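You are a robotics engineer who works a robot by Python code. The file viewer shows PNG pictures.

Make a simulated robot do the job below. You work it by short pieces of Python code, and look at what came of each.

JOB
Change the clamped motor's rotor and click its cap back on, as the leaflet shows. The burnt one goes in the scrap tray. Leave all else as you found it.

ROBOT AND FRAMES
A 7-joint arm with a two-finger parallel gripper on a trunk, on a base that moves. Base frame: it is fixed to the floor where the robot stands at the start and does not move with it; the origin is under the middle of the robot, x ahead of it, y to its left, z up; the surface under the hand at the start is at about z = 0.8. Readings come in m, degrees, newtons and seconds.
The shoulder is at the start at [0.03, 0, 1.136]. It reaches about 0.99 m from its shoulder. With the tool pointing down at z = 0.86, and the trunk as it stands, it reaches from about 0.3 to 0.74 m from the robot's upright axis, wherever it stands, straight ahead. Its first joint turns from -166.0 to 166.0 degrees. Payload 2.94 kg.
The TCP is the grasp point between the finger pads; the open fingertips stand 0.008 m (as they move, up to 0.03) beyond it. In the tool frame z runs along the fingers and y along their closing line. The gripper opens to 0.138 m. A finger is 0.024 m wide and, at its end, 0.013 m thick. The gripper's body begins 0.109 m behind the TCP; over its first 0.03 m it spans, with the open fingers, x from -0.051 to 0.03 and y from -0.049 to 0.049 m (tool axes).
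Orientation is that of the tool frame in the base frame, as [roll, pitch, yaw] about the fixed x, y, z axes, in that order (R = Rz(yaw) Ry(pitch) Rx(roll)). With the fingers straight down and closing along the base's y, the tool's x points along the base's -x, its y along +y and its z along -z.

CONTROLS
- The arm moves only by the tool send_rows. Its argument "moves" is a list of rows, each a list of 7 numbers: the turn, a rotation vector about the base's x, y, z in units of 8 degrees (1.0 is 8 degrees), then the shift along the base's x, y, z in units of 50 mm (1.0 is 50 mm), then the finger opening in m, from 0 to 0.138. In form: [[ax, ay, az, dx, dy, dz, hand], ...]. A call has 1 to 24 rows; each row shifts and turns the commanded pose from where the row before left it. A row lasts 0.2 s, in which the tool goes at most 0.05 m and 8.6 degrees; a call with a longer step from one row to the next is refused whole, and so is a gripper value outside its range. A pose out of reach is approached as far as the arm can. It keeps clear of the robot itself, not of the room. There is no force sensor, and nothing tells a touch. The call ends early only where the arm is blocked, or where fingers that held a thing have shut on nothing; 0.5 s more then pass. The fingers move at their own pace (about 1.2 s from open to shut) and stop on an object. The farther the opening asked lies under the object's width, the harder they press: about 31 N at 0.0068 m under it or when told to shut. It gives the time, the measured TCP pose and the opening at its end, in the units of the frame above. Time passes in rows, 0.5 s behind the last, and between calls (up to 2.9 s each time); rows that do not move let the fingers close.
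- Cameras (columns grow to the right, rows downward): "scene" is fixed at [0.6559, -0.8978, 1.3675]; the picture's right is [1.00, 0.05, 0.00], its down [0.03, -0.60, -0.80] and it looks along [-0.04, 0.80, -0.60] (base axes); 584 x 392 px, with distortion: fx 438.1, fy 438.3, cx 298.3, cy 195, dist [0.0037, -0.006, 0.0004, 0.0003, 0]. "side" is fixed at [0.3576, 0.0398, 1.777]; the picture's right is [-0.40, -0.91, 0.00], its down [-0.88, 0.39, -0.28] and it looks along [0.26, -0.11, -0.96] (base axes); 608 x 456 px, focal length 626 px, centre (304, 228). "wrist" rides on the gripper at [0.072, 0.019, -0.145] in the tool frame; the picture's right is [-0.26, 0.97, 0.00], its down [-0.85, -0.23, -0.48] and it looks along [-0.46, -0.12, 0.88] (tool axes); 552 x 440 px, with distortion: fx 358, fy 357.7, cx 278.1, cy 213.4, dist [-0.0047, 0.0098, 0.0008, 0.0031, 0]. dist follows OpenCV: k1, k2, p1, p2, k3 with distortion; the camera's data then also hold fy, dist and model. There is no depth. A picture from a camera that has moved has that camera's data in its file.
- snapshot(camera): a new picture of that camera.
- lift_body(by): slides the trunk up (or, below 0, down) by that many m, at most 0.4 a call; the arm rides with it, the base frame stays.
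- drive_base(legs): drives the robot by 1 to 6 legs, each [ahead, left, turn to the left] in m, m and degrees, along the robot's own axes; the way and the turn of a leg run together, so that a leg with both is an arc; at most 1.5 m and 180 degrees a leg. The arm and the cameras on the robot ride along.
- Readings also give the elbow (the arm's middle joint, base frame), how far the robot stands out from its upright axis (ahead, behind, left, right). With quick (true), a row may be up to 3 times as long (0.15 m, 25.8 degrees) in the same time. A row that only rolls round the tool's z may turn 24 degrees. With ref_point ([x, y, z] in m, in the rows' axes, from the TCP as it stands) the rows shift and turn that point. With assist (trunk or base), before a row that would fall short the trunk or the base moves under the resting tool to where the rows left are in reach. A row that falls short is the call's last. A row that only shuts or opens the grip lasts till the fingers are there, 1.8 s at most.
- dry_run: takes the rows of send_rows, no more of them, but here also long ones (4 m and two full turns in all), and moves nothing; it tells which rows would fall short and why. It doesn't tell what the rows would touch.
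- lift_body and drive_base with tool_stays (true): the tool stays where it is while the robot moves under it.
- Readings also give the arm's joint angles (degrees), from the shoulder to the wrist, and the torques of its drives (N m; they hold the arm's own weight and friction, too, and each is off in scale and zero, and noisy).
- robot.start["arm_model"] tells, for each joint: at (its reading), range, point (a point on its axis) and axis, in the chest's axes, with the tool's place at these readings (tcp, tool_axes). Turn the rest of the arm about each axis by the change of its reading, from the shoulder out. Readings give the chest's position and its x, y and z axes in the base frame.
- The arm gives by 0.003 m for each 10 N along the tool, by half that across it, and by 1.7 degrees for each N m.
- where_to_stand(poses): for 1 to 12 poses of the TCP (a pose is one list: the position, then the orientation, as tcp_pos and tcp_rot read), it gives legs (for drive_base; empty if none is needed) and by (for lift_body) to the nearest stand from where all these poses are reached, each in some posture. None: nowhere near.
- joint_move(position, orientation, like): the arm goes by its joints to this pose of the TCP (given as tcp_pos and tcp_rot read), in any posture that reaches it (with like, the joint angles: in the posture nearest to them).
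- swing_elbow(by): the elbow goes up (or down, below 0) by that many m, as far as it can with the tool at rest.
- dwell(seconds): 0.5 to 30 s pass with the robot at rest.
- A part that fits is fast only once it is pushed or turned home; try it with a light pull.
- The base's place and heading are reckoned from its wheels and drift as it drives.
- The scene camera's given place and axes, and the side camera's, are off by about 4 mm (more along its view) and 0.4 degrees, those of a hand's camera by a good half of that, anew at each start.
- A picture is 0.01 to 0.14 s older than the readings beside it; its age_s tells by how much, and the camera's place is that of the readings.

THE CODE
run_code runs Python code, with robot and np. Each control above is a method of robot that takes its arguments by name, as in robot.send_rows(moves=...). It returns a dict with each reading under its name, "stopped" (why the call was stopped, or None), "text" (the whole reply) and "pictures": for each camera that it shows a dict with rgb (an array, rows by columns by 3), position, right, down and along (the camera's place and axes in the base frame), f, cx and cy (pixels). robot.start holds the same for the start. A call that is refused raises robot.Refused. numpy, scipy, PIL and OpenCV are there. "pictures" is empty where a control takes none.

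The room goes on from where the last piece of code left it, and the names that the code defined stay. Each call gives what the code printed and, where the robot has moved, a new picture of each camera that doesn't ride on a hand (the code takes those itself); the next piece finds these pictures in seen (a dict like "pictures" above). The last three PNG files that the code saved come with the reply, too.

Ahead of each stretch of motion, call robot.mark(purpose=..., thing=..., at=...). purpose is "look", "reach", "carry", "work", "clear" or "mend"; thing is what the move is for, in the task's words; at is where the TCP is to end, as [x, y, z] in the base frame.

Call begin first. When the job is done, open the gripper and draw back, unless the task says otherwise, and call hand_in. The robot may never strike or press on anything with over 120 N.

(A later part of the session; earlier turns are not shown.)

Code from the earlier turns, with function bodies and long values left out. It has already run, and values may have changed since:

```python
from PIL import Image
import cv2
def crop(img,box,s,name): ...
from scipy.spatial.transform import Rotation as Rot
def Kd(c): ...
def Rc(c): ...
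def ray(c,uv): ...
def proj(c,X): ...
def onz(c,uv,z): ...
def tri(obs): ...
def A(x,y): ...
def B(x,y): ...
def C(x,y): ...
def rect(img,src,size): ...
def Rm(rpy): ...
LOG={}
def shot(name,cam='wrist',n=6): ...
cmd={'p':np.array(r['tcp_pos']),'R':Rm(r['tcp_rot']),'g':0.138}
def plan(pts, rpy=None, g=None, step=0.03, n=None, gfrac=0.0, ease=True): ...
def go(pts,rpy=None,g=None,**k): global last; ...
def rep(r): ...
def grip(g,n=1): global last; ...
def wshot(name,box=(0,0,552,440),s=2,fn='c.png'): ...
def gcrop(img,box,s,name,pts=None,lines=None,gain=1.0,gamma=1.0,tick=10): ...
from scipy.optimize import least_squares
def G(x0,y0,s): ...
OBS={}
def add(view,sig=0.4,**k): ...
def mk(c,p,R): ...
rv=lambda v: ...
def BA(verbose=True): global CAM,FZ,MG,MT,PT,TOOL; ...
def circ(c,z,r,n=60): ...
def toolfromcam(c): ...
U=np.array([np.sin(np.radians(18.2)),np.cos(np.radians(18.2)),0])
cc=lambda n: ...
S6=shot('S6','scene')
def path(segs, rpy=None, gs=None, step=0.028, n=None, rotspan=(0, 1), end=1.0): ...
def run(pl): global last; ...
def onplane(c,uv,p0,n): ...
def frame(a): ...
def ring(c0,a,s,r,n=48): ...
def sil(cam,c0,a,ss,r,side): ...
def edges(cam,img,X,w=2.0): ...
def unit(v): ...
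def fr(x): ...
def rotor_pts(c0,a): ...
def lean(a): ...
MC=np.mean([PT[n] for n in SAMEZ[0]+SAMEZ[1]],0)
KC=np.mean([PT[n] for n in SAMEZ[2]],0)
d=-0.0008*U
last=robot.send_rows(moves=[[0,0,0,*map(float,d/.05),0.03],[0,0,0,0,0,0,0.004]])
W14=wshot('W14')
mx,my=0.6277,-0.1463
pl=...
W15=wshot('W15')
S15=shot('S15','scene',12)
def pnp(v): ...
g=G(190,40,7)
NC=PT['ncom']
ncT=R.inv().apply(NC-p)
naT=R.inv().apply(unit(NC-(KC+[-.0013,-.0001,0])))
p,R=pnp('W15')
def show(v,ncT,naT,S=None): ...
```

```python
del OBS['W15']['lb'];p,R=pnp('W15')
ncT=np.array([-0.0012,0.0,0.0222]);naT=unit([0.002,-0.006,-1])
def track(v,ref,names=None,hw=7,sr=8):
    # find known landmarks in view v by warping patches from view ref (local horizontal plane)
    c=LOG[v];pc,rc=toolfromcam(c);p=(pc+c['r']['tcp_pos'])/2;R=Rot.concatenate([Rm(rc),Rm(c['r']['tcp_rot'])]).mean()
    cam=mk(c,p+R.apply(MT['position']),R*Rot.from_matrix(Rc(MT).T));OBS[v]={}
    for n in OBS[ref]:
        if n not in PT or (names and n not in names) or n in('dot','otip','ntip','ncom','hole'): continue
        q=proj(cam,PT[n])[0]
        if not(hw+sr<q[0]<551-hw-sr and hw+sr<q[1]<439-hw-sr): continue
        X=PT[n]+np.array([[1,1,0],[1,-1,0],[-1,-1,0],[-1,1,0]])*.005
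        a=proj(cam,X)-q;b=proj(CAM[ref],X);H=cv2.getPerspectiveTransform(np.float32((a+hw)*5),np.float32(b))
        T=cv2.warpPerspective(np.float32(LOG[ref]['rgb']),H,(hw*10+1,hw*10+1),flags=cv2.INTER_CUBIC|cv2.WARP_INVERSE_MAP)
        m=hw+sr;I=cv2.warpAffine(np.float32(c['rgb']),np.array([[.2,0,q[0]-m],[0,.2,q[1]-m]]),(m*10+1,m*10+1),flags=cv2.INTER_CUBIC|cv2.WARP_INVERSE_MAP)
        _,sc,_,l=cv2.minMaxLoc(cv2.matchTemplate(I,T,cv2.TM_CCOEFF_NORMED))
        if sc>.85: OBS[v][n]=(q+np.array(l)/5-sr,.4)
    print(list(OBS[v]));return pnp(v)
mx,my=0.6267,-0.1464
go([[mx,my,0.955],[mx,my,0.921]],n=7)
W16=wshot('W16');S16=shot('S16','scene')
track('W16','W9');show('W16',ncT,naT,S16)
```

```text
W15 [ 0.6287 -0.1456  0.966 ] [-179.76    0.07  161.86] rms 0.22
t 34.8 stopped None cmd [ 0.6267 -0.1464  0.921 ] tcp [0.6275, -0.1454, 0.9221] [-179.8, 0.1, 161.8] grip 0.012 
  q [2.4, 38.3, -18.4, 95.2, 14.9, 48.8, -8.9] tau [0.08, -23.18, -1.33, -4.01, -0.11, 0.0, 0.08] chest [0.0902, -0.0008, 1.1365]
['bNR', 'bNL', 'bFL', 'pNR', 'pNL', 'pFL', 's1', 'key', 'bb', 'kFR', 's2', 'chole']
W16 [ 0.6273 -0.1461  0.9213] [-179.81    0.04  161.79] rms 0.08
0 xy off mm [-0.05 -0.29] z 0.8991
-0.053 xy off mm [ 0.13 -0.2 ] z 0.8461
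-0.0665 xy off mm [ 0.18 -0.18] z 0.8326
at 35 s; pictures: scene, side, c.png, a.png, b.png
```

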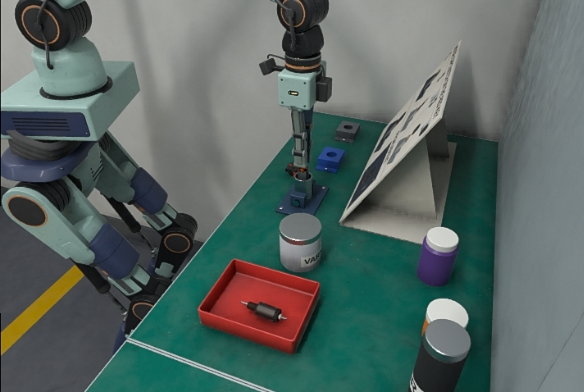

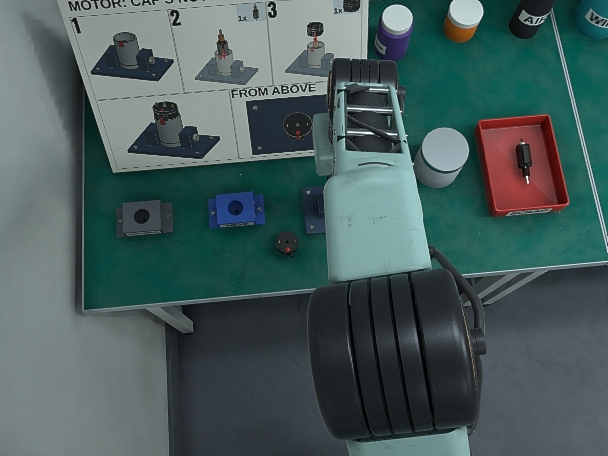

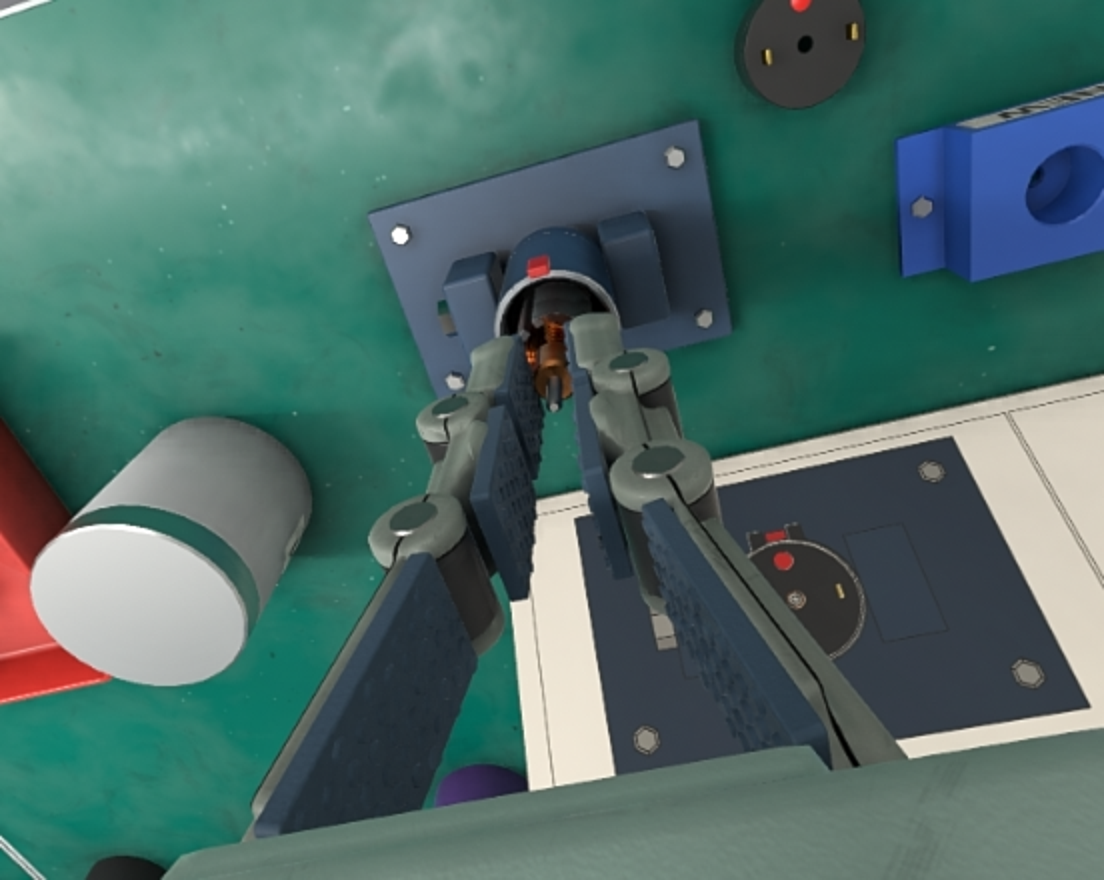

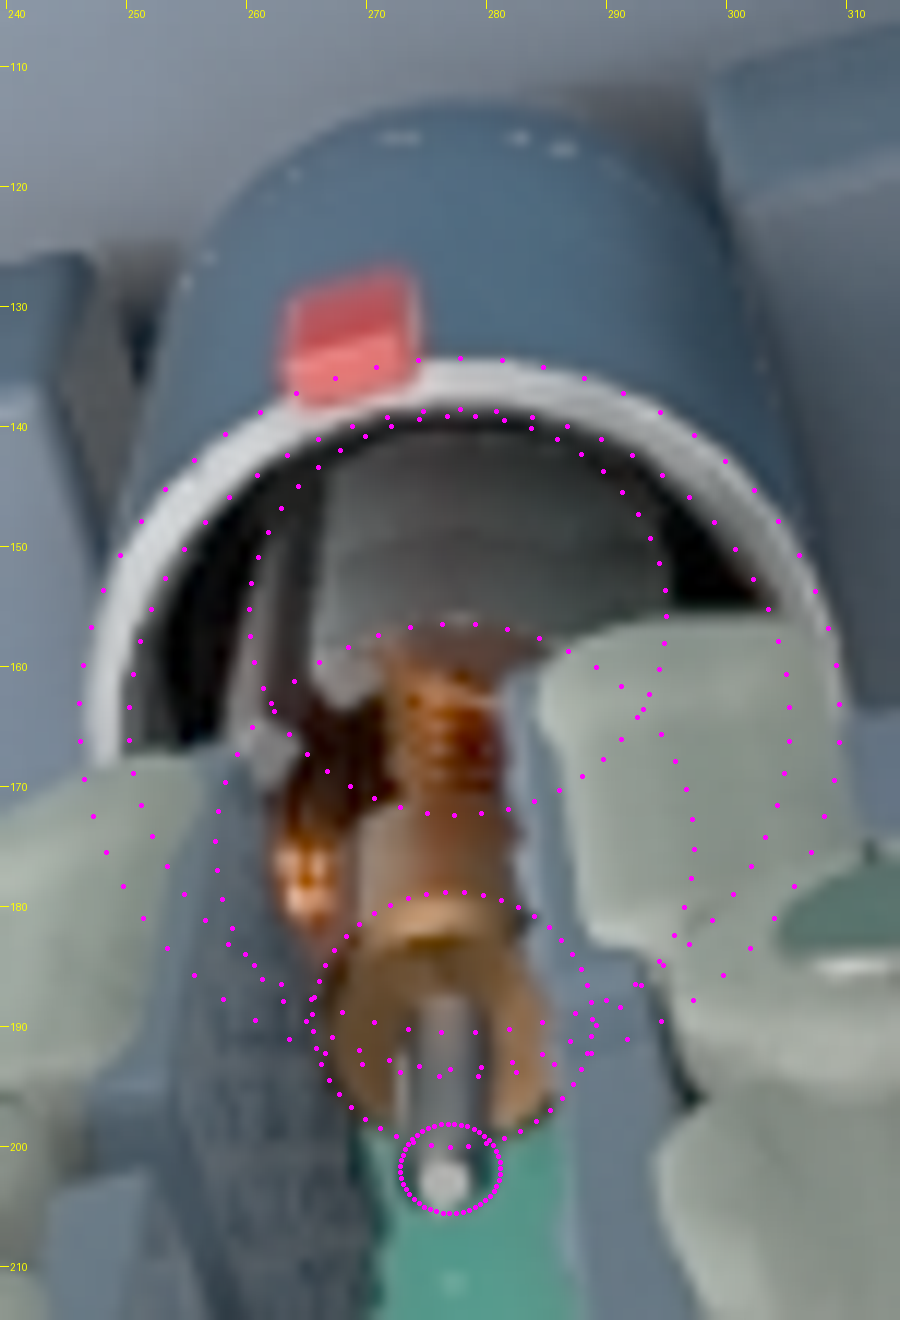

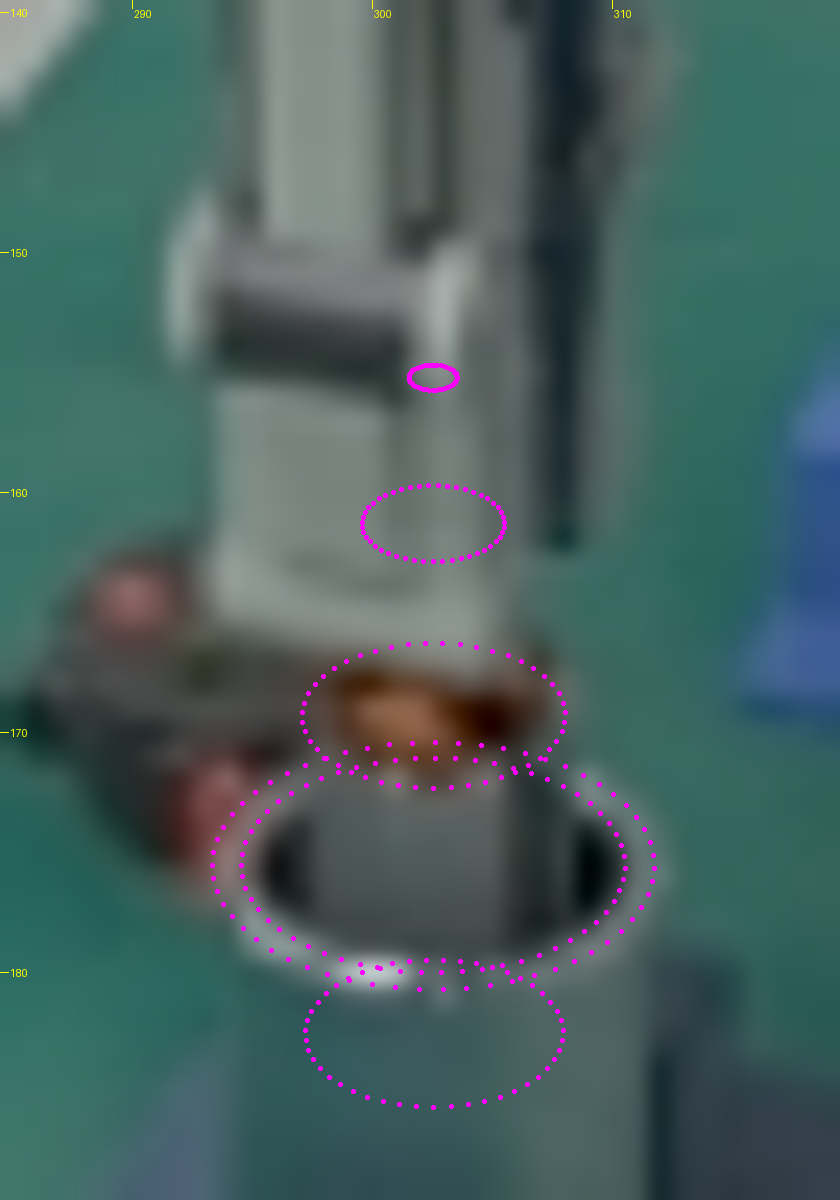

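```python
go([[mx+0.0001,my+0.0002,0.8928]],n=7)
W17=wshot('W17');S17=shot('S17','scene')
track('W17','W9');show('W17',ncT,naT,S17)
```

```text
t 36.5 stopped None cmd [ 0.6268 -0.1462  0.8928] tcp [0.6263, -0.1458, 0.8954] [-179.7, 0.2, 161.8] grip 0.012 
  q [3.1, 40.8, -17.5, 95.8, 15.7, 45.7, -9.5] tau [0.88, -20.96, -0.97, -2.66, 0.12, -0.09, -0.03] chest [0.0898, -0.0007, 1.1366]
['bNR', 'bNL', 'bFL', 'pNR', 'pNL', 'pFL', 's1', 'key', 'bb', 'kFR', 's2', 'chole']
W17 [ 0.6267 -0.1461  0.8956] [-179.79    0.15  161.79] rms 0.09
0 xy off mm [-0.64 -0.29] z 0.8734
-0.053 xy off mm [-0.36 -0.25] z 0.8204
-0.0665 xy off mm [-0.3  -0.24] z 0.8069
at 37 s; pictures: scene, side, c.png, a.png, b.png
```

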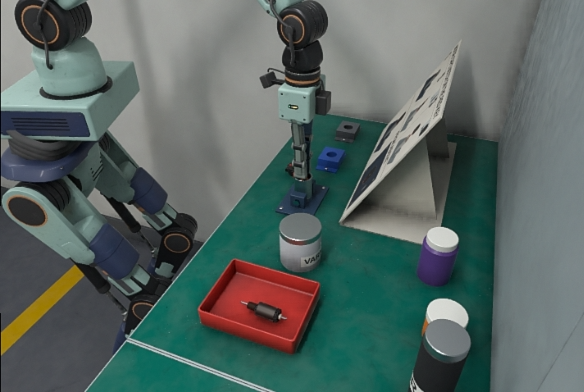

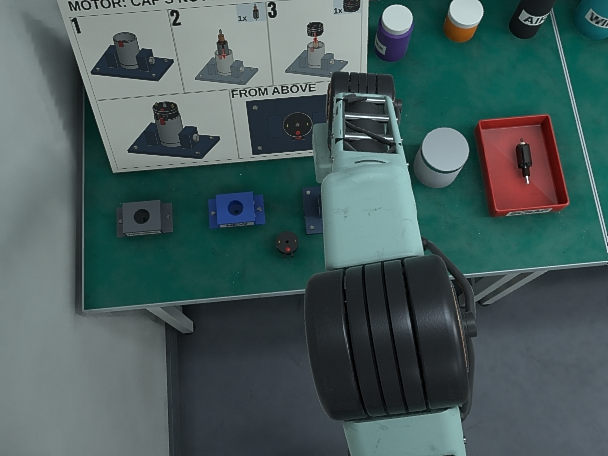

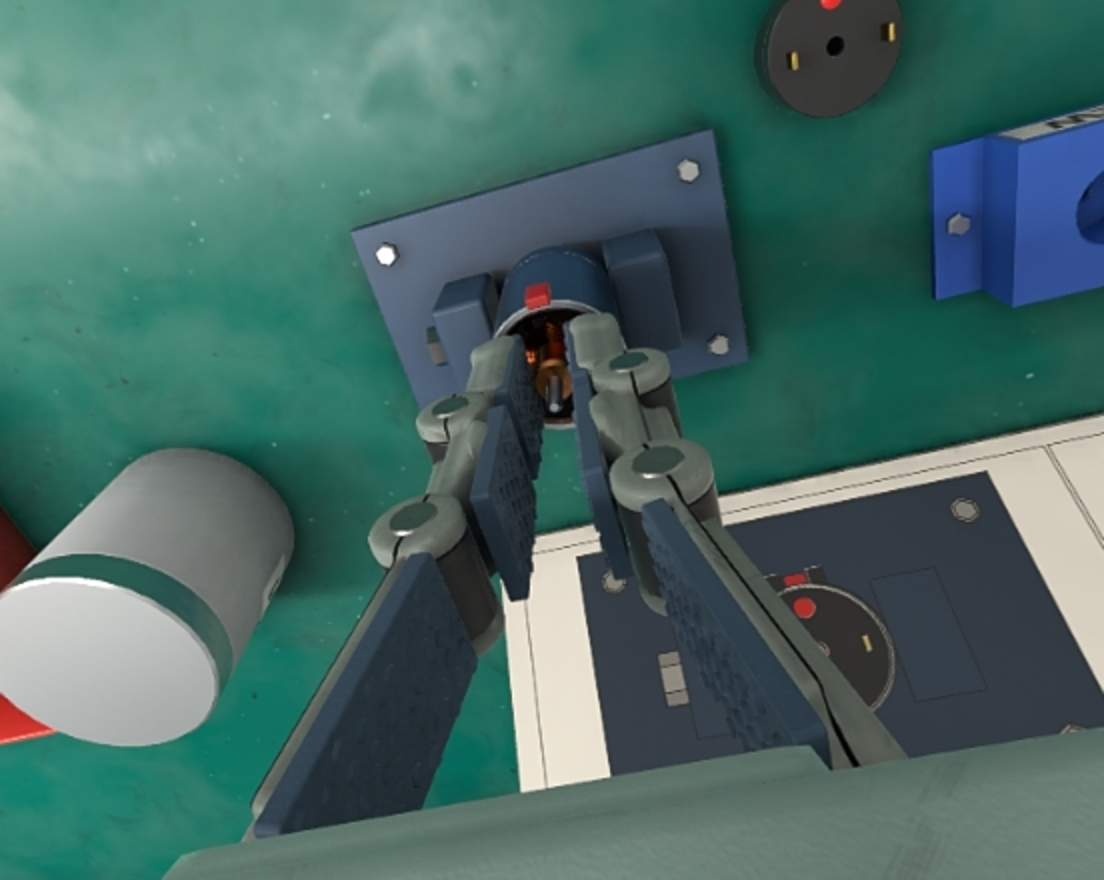

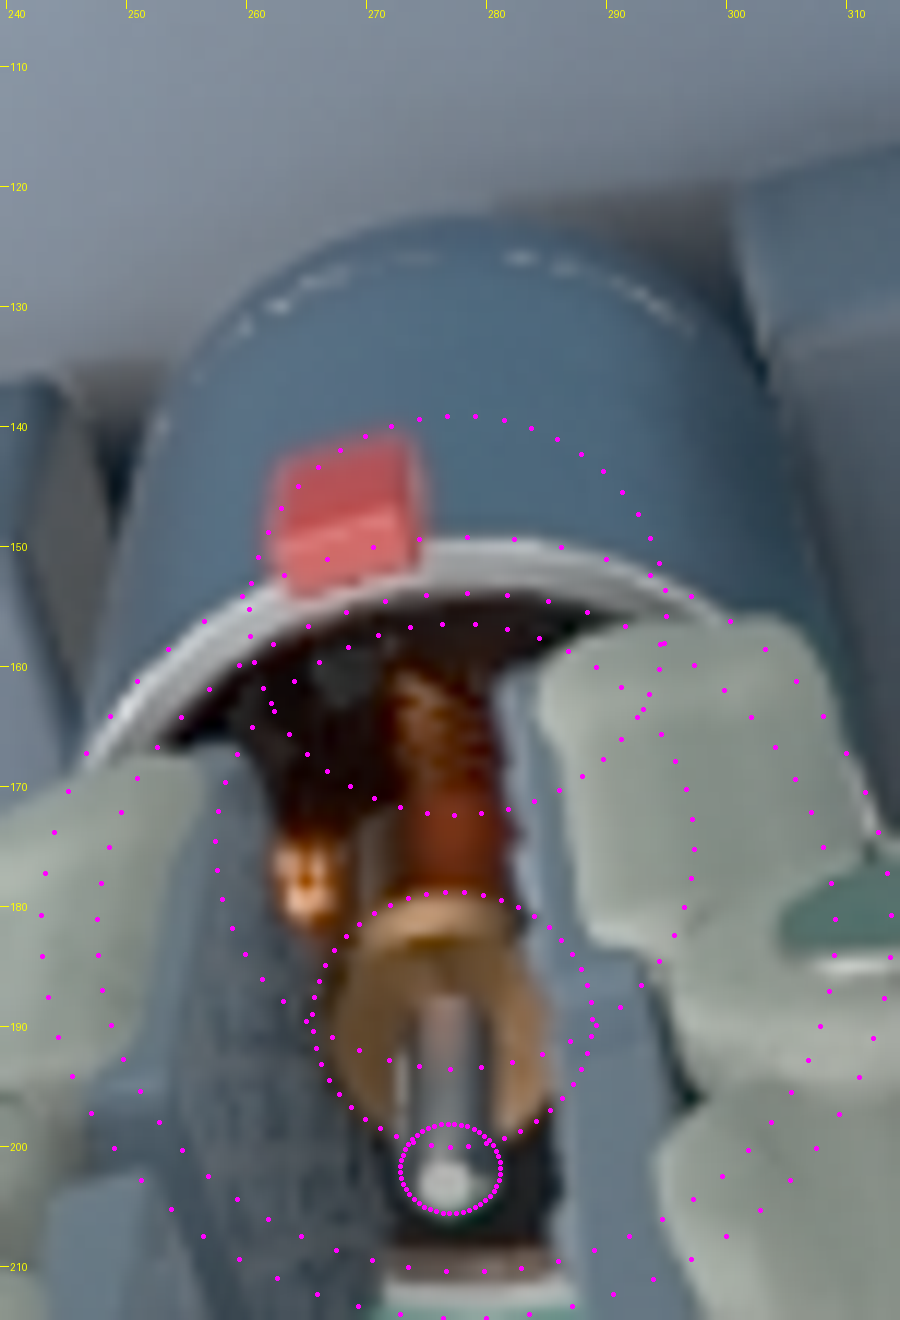

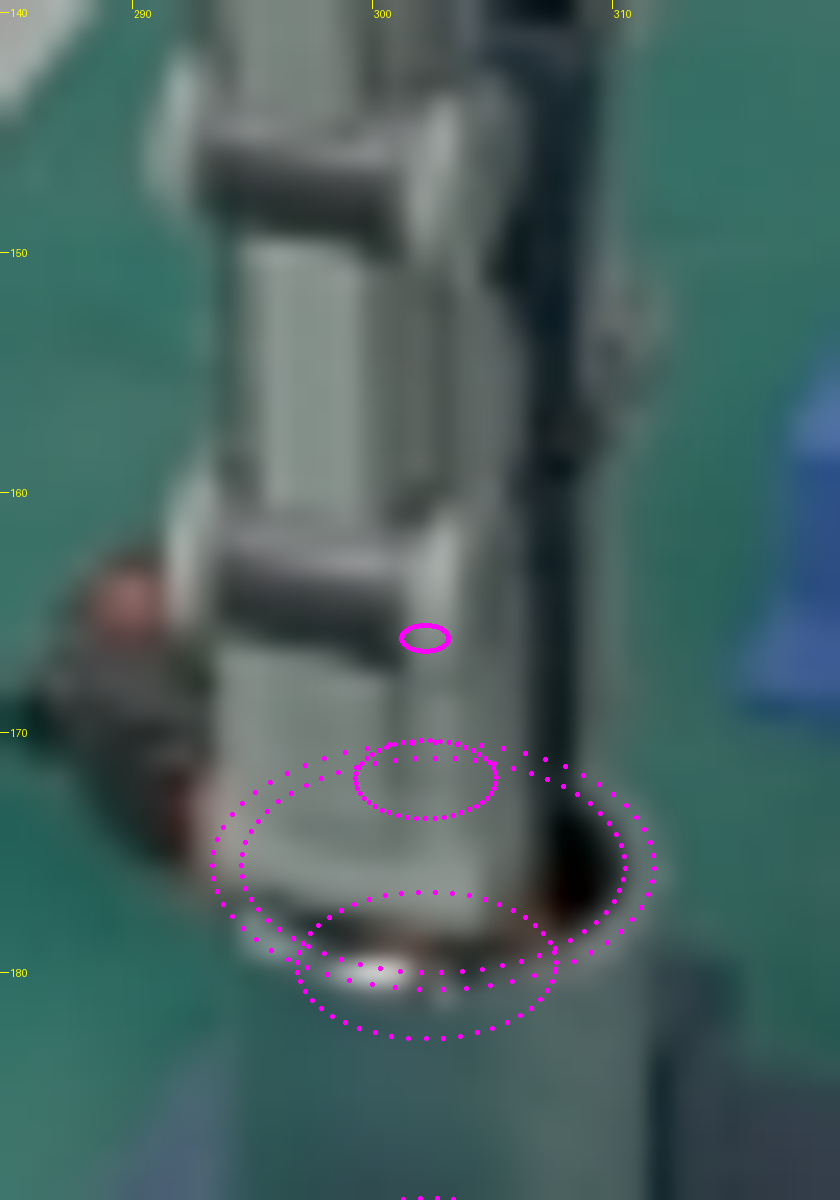

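```python
robot.mark(purpose='clear',thing="new rotor",at=[mx,my,0.896])
d=np.array([0,0,0.003])
last=robot.send_rows(moves=[[0,0,0,*map(float,d/.05),0.004],[0,0,0,0,0,0,0.028]]);cmd['p']=cmd['p']+d;cmd['g']=0.028;rep(last)
W18=wshot('W18');gcrop(W18['rgb'],(225,115,325,225),10,'a.png',gamma=0.6)
px,py=0.6057,-0.0415
pl=path([[[mx,my,0.925]],[[mx,my,0.975],[px,py,0.965],[px,py,0.875]],[[px,py,0.8385]]],[180,0.1,161.9],gs=[(0.2,0.05)],step=0.032)
robot.mark(purpose='reach',thing="motor's cap",at=[px,py,0.8385])
run(pl)
W19=wshot('W19');S19=shot('S19','scene',12)
track('W19','W7')
a=gcrop(S19['rgb'],(285,155,320,190),18,'b.png',gamma=0.7);b=gcrop(S6['rgb'],(285,155,320,190),18,'b.png',gamma=0.7)
Image.fromarray(np.hstack([a,b])).save('b.png')
```

```text
t 37.2 stopped None cmd [ 0.6268 -0.1462  0.8958] tcp [0.6262, -0.1458, 0.8953] [-179.8, 0.2, 161.8] grip 0.028 
  q [3.1, 40.7, -17.5, 95.9, 15.7, 45.7, -9.6] tau [0.06, -23.37, -1.42, -3.66, -0.07, 0.0, 0.04] chest [0.0901, -0.0009, 1.1364]
t 40.7 stopped None cmd [ 0.6057 -0.0415  0.8385] tcp [0.6061, -0.0408, 0.8385] [-179.9, 0.3, 161.9] grip 0.0501 
  q [-6.4, 42.4, -13.9, 105.1, 16.4, 34.3, 0.4] tau [0.29, -22.74, -1.52, -2.87, 0.03, -0.01, 0.05] chest [0.0902, -0.0009, 1.1365]
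['bNR', 'bFL', 'pNR', 'pFL', 'kNL', 'kFL']
W19 [ 0.6059 -0.0409  0.8381] [-179.81    0.23  161.87] rms 0.09
at 41 s; pictures: scene, side, a.png, c.png, b.png
```

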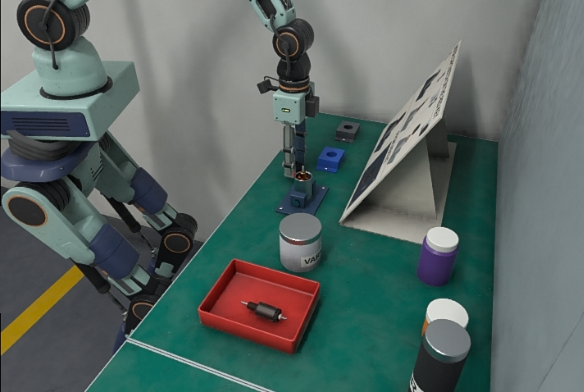

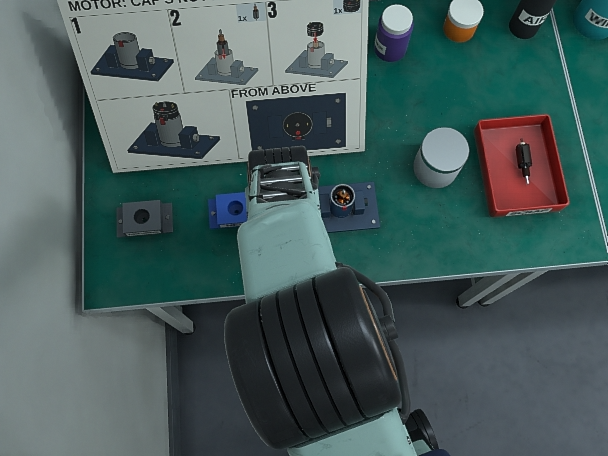

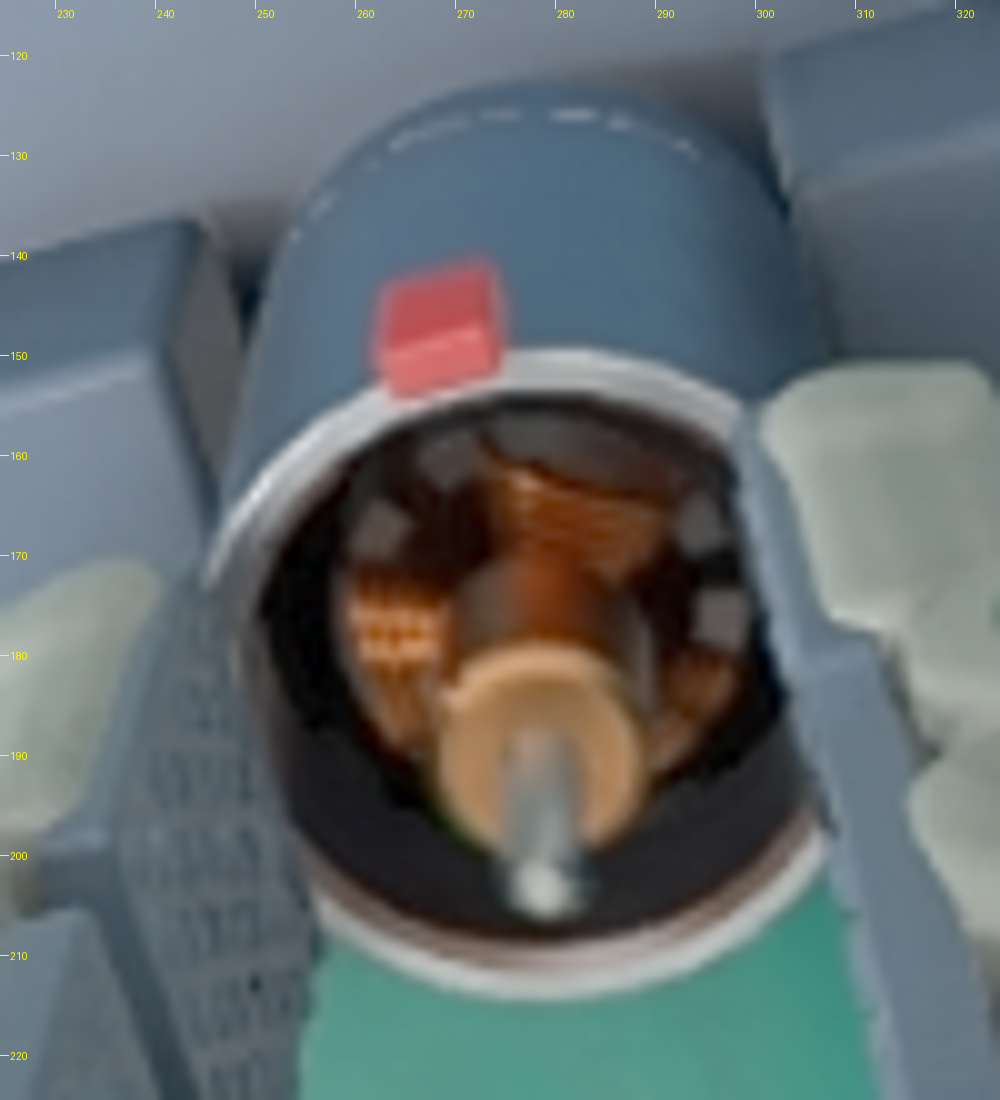

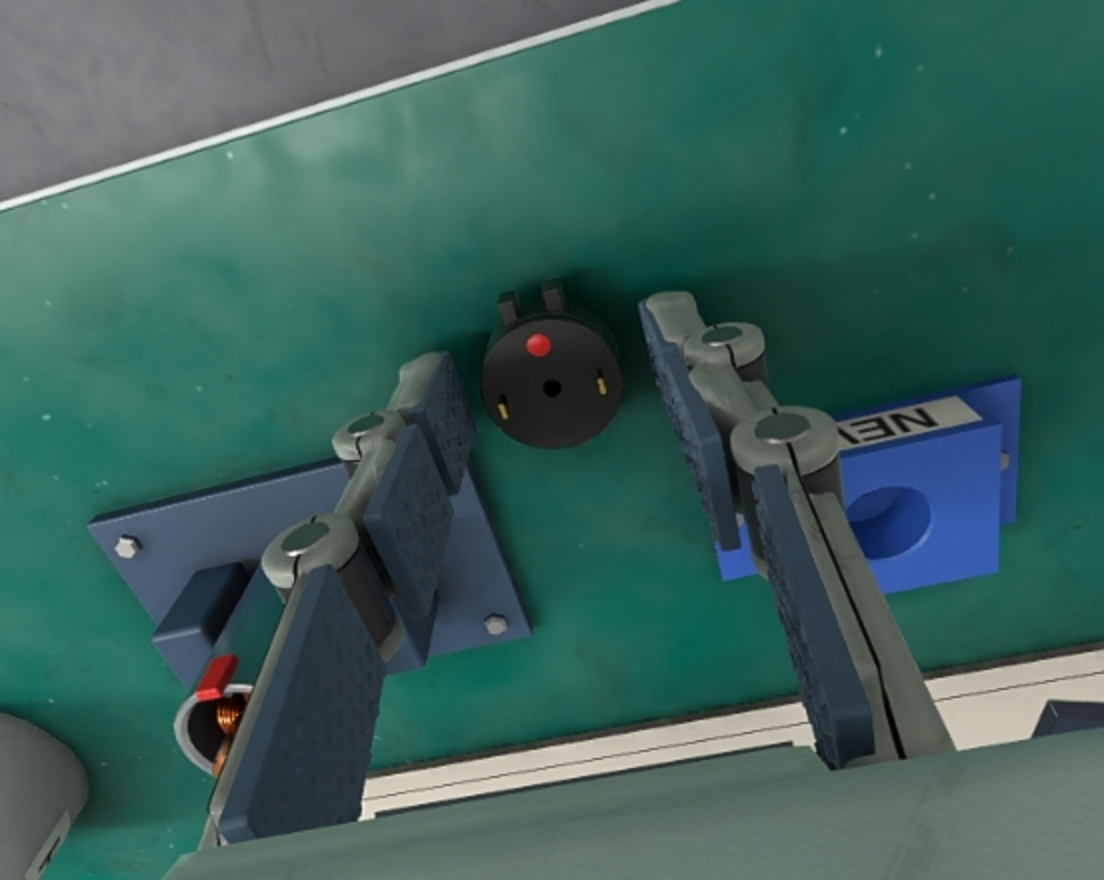

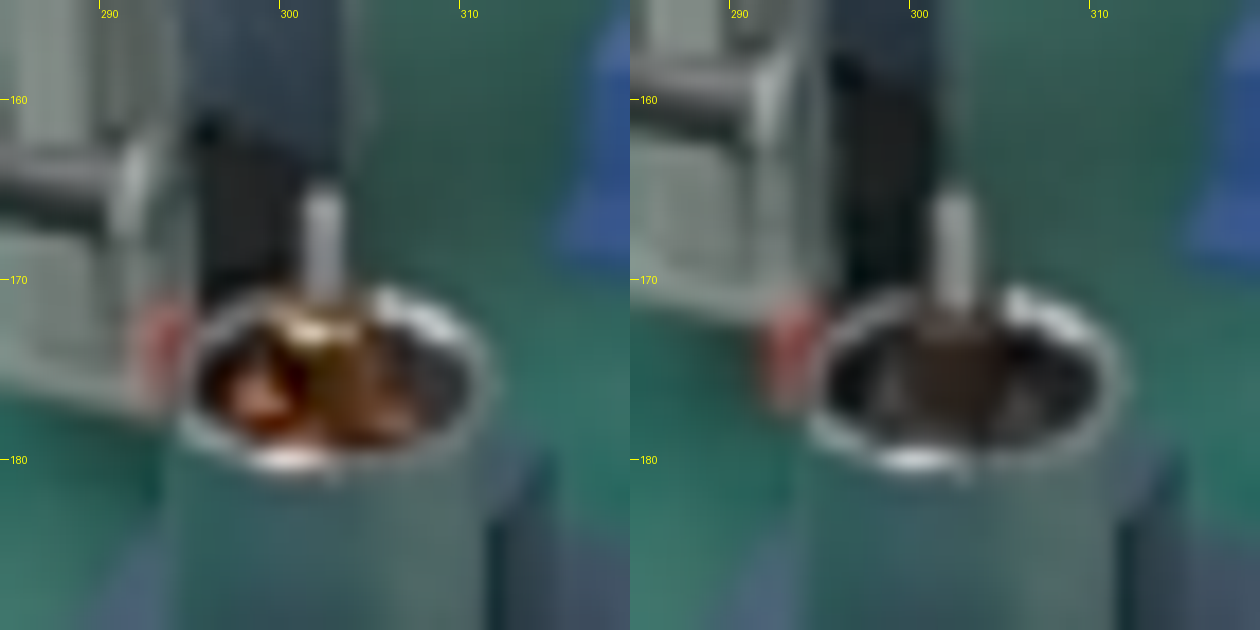

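```python
d=-0.0006*U
last=robot.send_rows(moves=[[0,0,0,*map(float,d/.05),0.05],[0,0,0,0,0,0,0.025]]);cmd['p']=cmd['p']+d;cmd['g']=0.025;rep(last)
W20=wshot('W20');track('W20','W7')
assert abs(last['grip_width']-0.0359)<0.001
p=cmd['p'];mx,my=0.6272,-0.1460
pl=path([[[p[0],p[1],0.88]],[[p[0],p[1],0.975],[mx,my,0.985],[mx,my,0.94]],[[mx,my,0.932]]],step=0.032)
print(np.c_[np.linalg.norm((pl['Q']-MC)[:,:2],axis=1),pl['Q'][:,2]-.039].T)
robot.mark(purpose='carry',thing="motor's cap",at=[mx,my,0.904])
run(pl)
W21=wshot('W21');S21=shot('S21','scene')
track('W21','W9')
gcrop(W21['rgb'],(225,105,325,230),10,'a.png',gamma=0.6)
gcrop(S21['rgb'],(275,125,335,205),14,'b.png',gamma=0.7)
```

```text
t 41.6 stopped None cmd [ 0.6055 -0.0421  0.8385] tcp [0.6051, -0.0425, 0.8381] [-179.9, 0.3, 161.9] grip 0.036 
  q [-6.3, 42.3, -13.9, 105.0, 16.4, 34.3, 0.3] tau [-0.28, -22.6, -1.21, -2.68, -0.03, 0.05, 0.08] chest [0.0901, -0.0009, 1.1365]
['bNR', 'bFL', 'pNR', 'pFL', 'kNL', 'kFL']
W20 [ 0.6061 -0.0419  0.8383] [-179.85    0.22  161.89] rms 0.15
[[0.1067 0.1067 0.1067 0.1067 0.1067 0.1053 0.0982 0.0834 0.062  0.0382
  0.017  0.0039 0.0013 0.0013 0.0013]
 [0.7995 0.8015 0.8082 0.8203 0.8376 0.8592 0.8829 0.9047 0.9201 0.9267
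  0.9239 0.9133 0.9017 0.895  0.893 ]]
t 44.7 stopped None cmd [ 0.6272 -0.146   0.932 ] tcp [0.6269, -0.1471, 0.9328] [-179.8, -0.1, 161.7] grip 0.036 
  q [2.2, 37.4, -18.8, 94.6, 14.4, 50.4, -8.6] tau [0.04, -23.61, -1.48, -3.82, -0.03, -0.02, 0.04] chest [0.0902, -0.0009, 1.136]
['bNR', 'bNL', 'bFL', 'pNR', 'pNL', 'pFL', 's1', 'key', 'bb', 'lb', 'kFR', 's2']
W21 [ 0.6273 -0.1466  0.9322] [-179.75   -0.09  161.8 ] rms 0.24
at 45 s; pictures: scene, side, c.png, a.png, b.png
```

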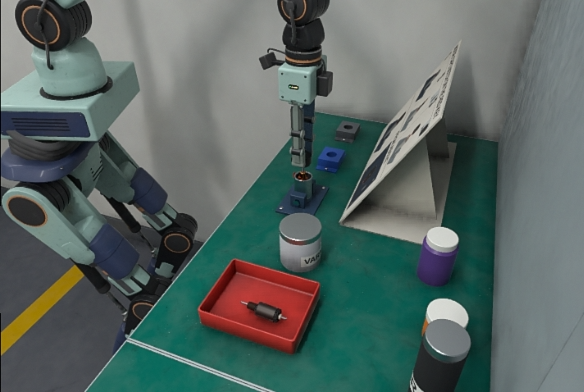

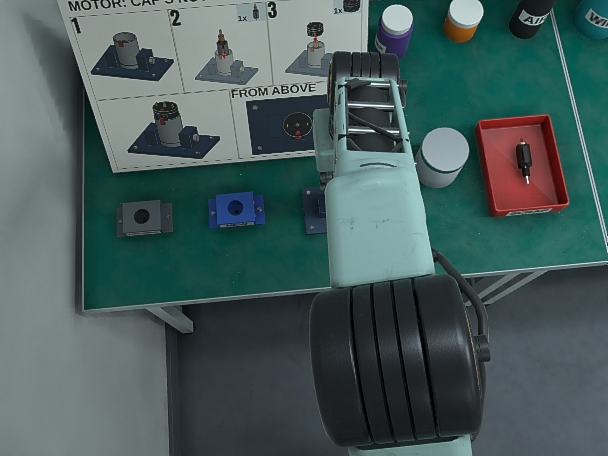

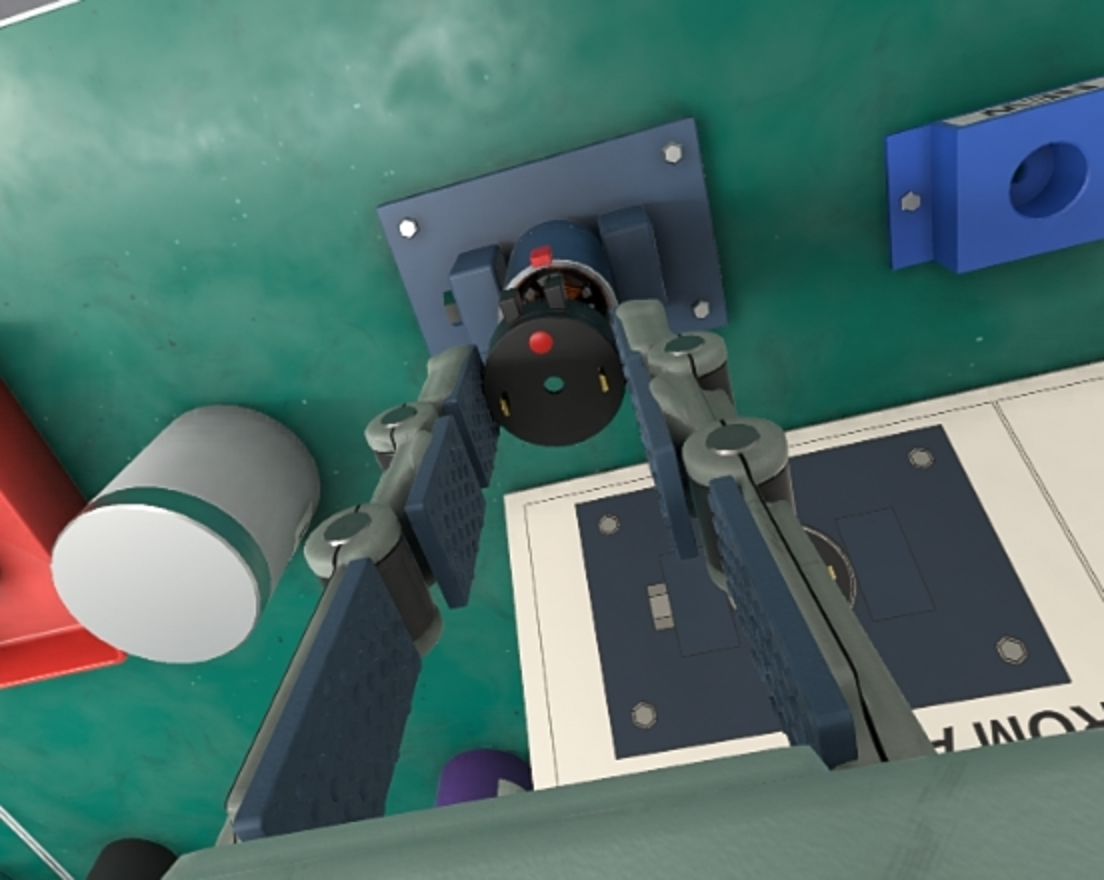

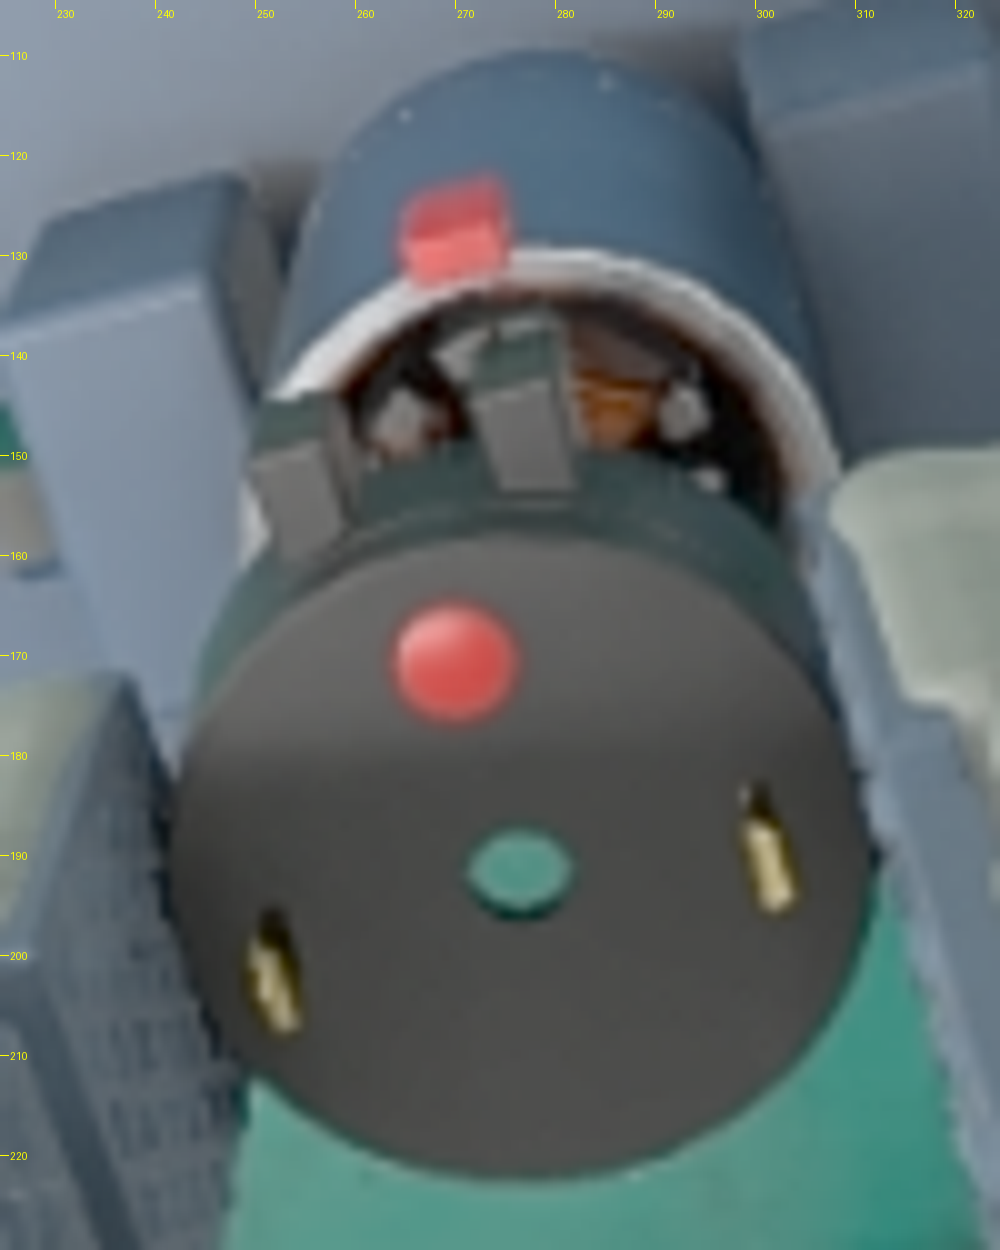

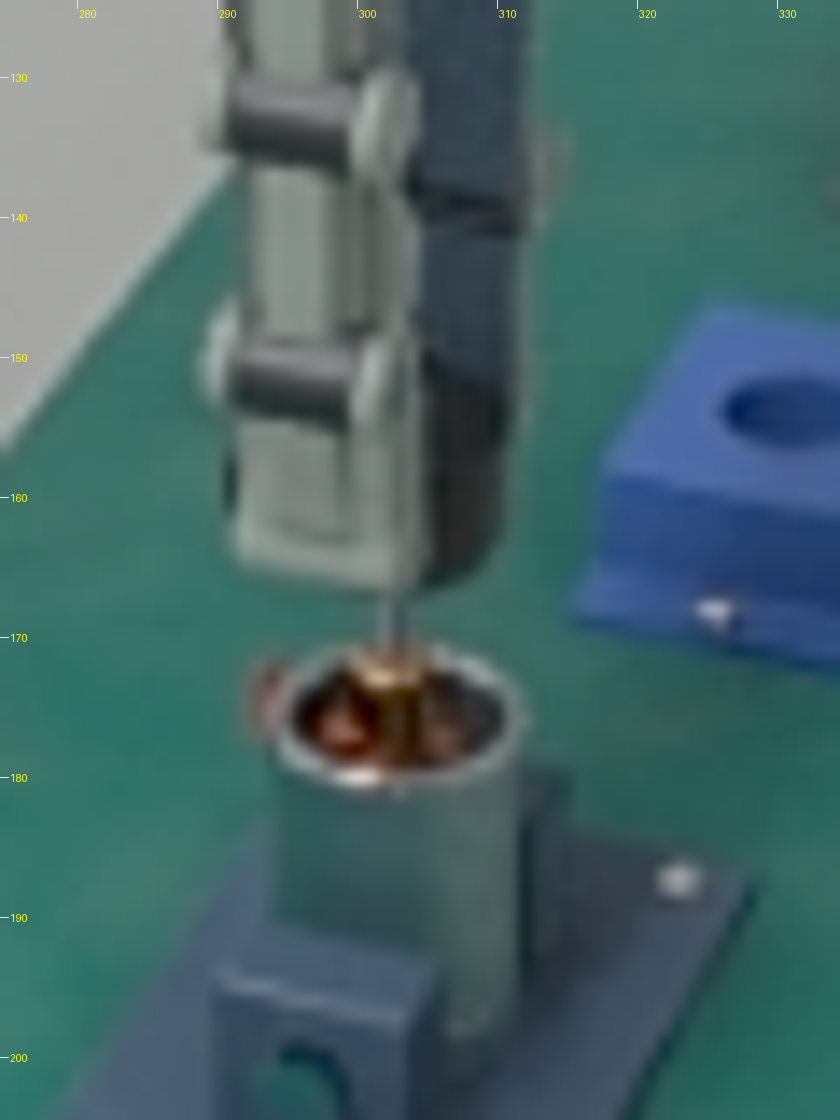

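```python
def comp(a,b): return a[0]+a[1].apply(b[0]),a[1]*b[1]
def inv(a): return -a[1].inv().apply(a[0]),a[1].inv()
Tt=comp(TOOL['W4'],comp(inv(TOOL['W7']),TOOL['W20']));print(Tt[0],Tt[1].as_euler('xyz',degrees=True))
def reddot(c,box=(255,158,290,190)):
    a=c['rgb'][box[1]:box[3],box[0]:box[2]];w=np.clip((a[...,0]-a[...,1]-20)/50,0,1);yy,xx=np.mgrid[box[1]:box[3],box[0]:box[2]]
    return np.array([(w*xx).sum(),(w*yy).sum()])/w.sum()
for v in('W4','W5','W7','W8','W19','W20','W21'):print(v,reddot(LOG[v]))
dT=Tt[1].inv().apply(PT['dot']-Tt[0]);print('pred',proj(MT,dT),'pred W4',proj(CAM['W4'],PT['dot']))
CAPC=np.r_[MC[:2],PT['dot'][2]];capT=Tt[1].inv().apply(CAPC-Tt[0]);print(capT,CAPC)
def showcap(v,fn='a.png'):
    p,R=TOOL[v];c=p+R.apply(capT);print('cap off mm',(c-CAPC)*1000,'rot',(R*Tt[1].inv()).as_rotvec(degrees=True))
    gcrop(LOG[v]['rgb'],(225,105,325,230),10,fn,gamma=0.6,pts=np.vstack([proj(CAM[v],q) for q in(circ(c,c[2],.0175),circ(c,c[2],.0027,16),circ(MC,.8637,.019))]))
showcap('W21')
```

```text
[ 0.6285 -0.1463  0.8974] [-179.6074    0.1515  161.4072]
W4 [270.8657 173.328 ]
W5 [270.8758 173.2784]
W7 [270.8817 173.2185]
W8 [269.3857 174.1714]
W19 [268.8375 172.1149]
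W20 [269.9404 170.6774]
W21 [269.9386 170.8167]
pred [[270.2258 170.4243]] pred W4 [[270.7746 173.0461]]
[0.0001 0.0001 0.0175] [ 0.6285 -0.1463  0.8799]
cap off mm [-1.3067 -0.2678 34.8073] rot [0.2084 0.1879 0.3889]
at 45 s; pictures: a.png
```

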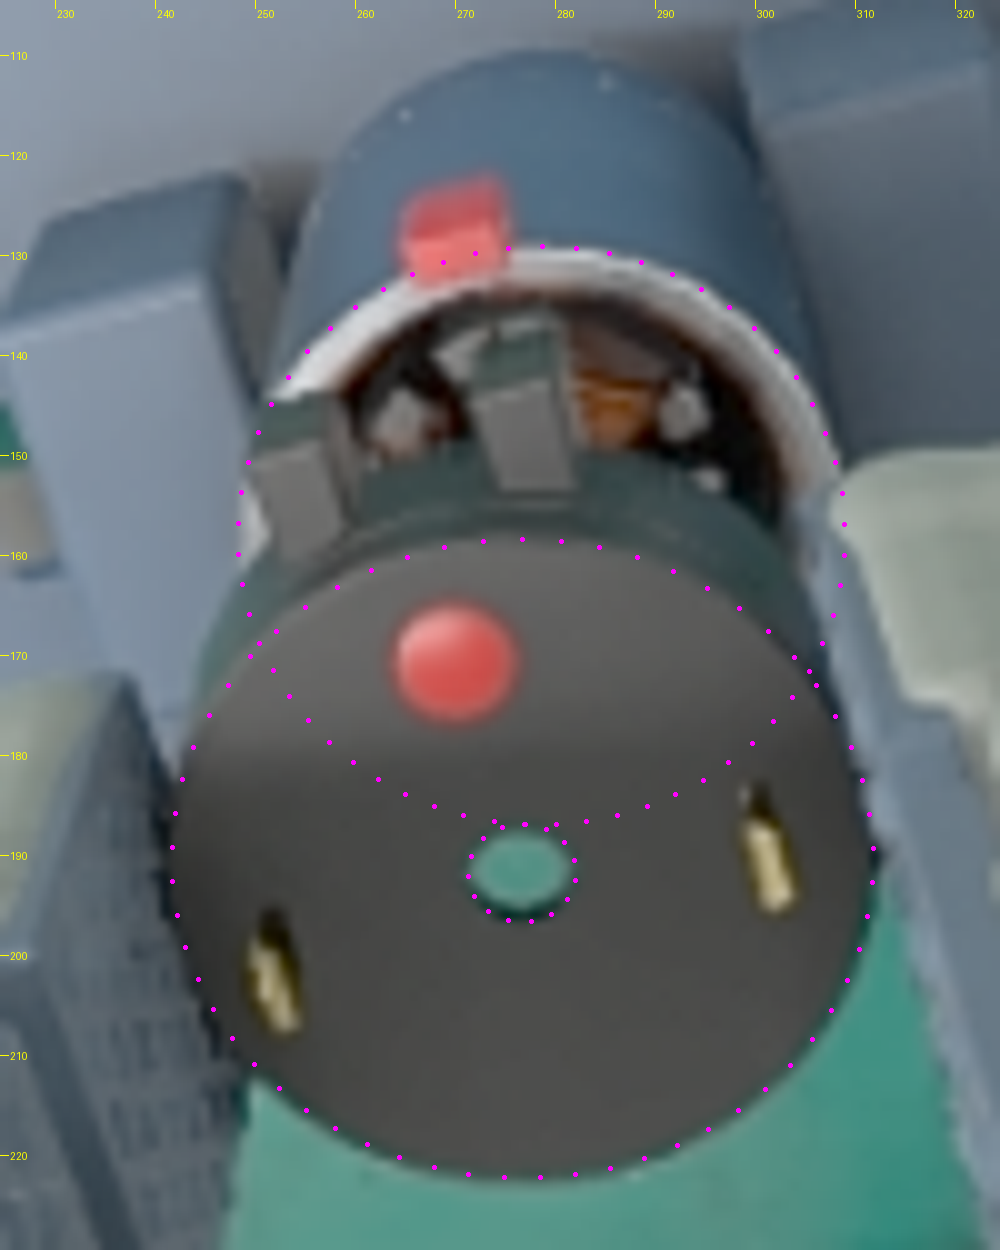

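```python
mx,my=0.6286,-0.1457
Rc_=rv([-0.12,-0.15,-0.3])*cmd['R']
run(path([[[mx,my,0.922],[mx,my,0.909]]],Rc_,n=5))
W22=wshot('W22');track('W22','W9');showcap('W22')
```

```text
t 46.1 stopped None cmd [ 0.6286 -0.1457  0.909 ] tcp [0.6274, -0.1448, 0.9101] [-179.8, 0.0, 161.7] grip 0.036 
  q [2.6, 39.7, -18.0, 95.0, 15.1, 47.8, -8.9] tau [0.08, -23.04, -1.66, -3.34, -0.05, -0.02, 0.08] chest [0.0902, -0.0009, 1.1361]
['bNR', 'bNL', 'pNR', 'pNL', 's1', 'key', 'bb', 'lb', 'kFR', 's2']
W22 [ 0.6289 -0.1451  0.9096] [-179.75   -0.06  161.79] rms 0.12
cap off mm [ 0.336   1.212  12.1998] rot [0.202  0.1592 0.3865]
at 46 s; pictures: scene, side, c.png, a.png
```

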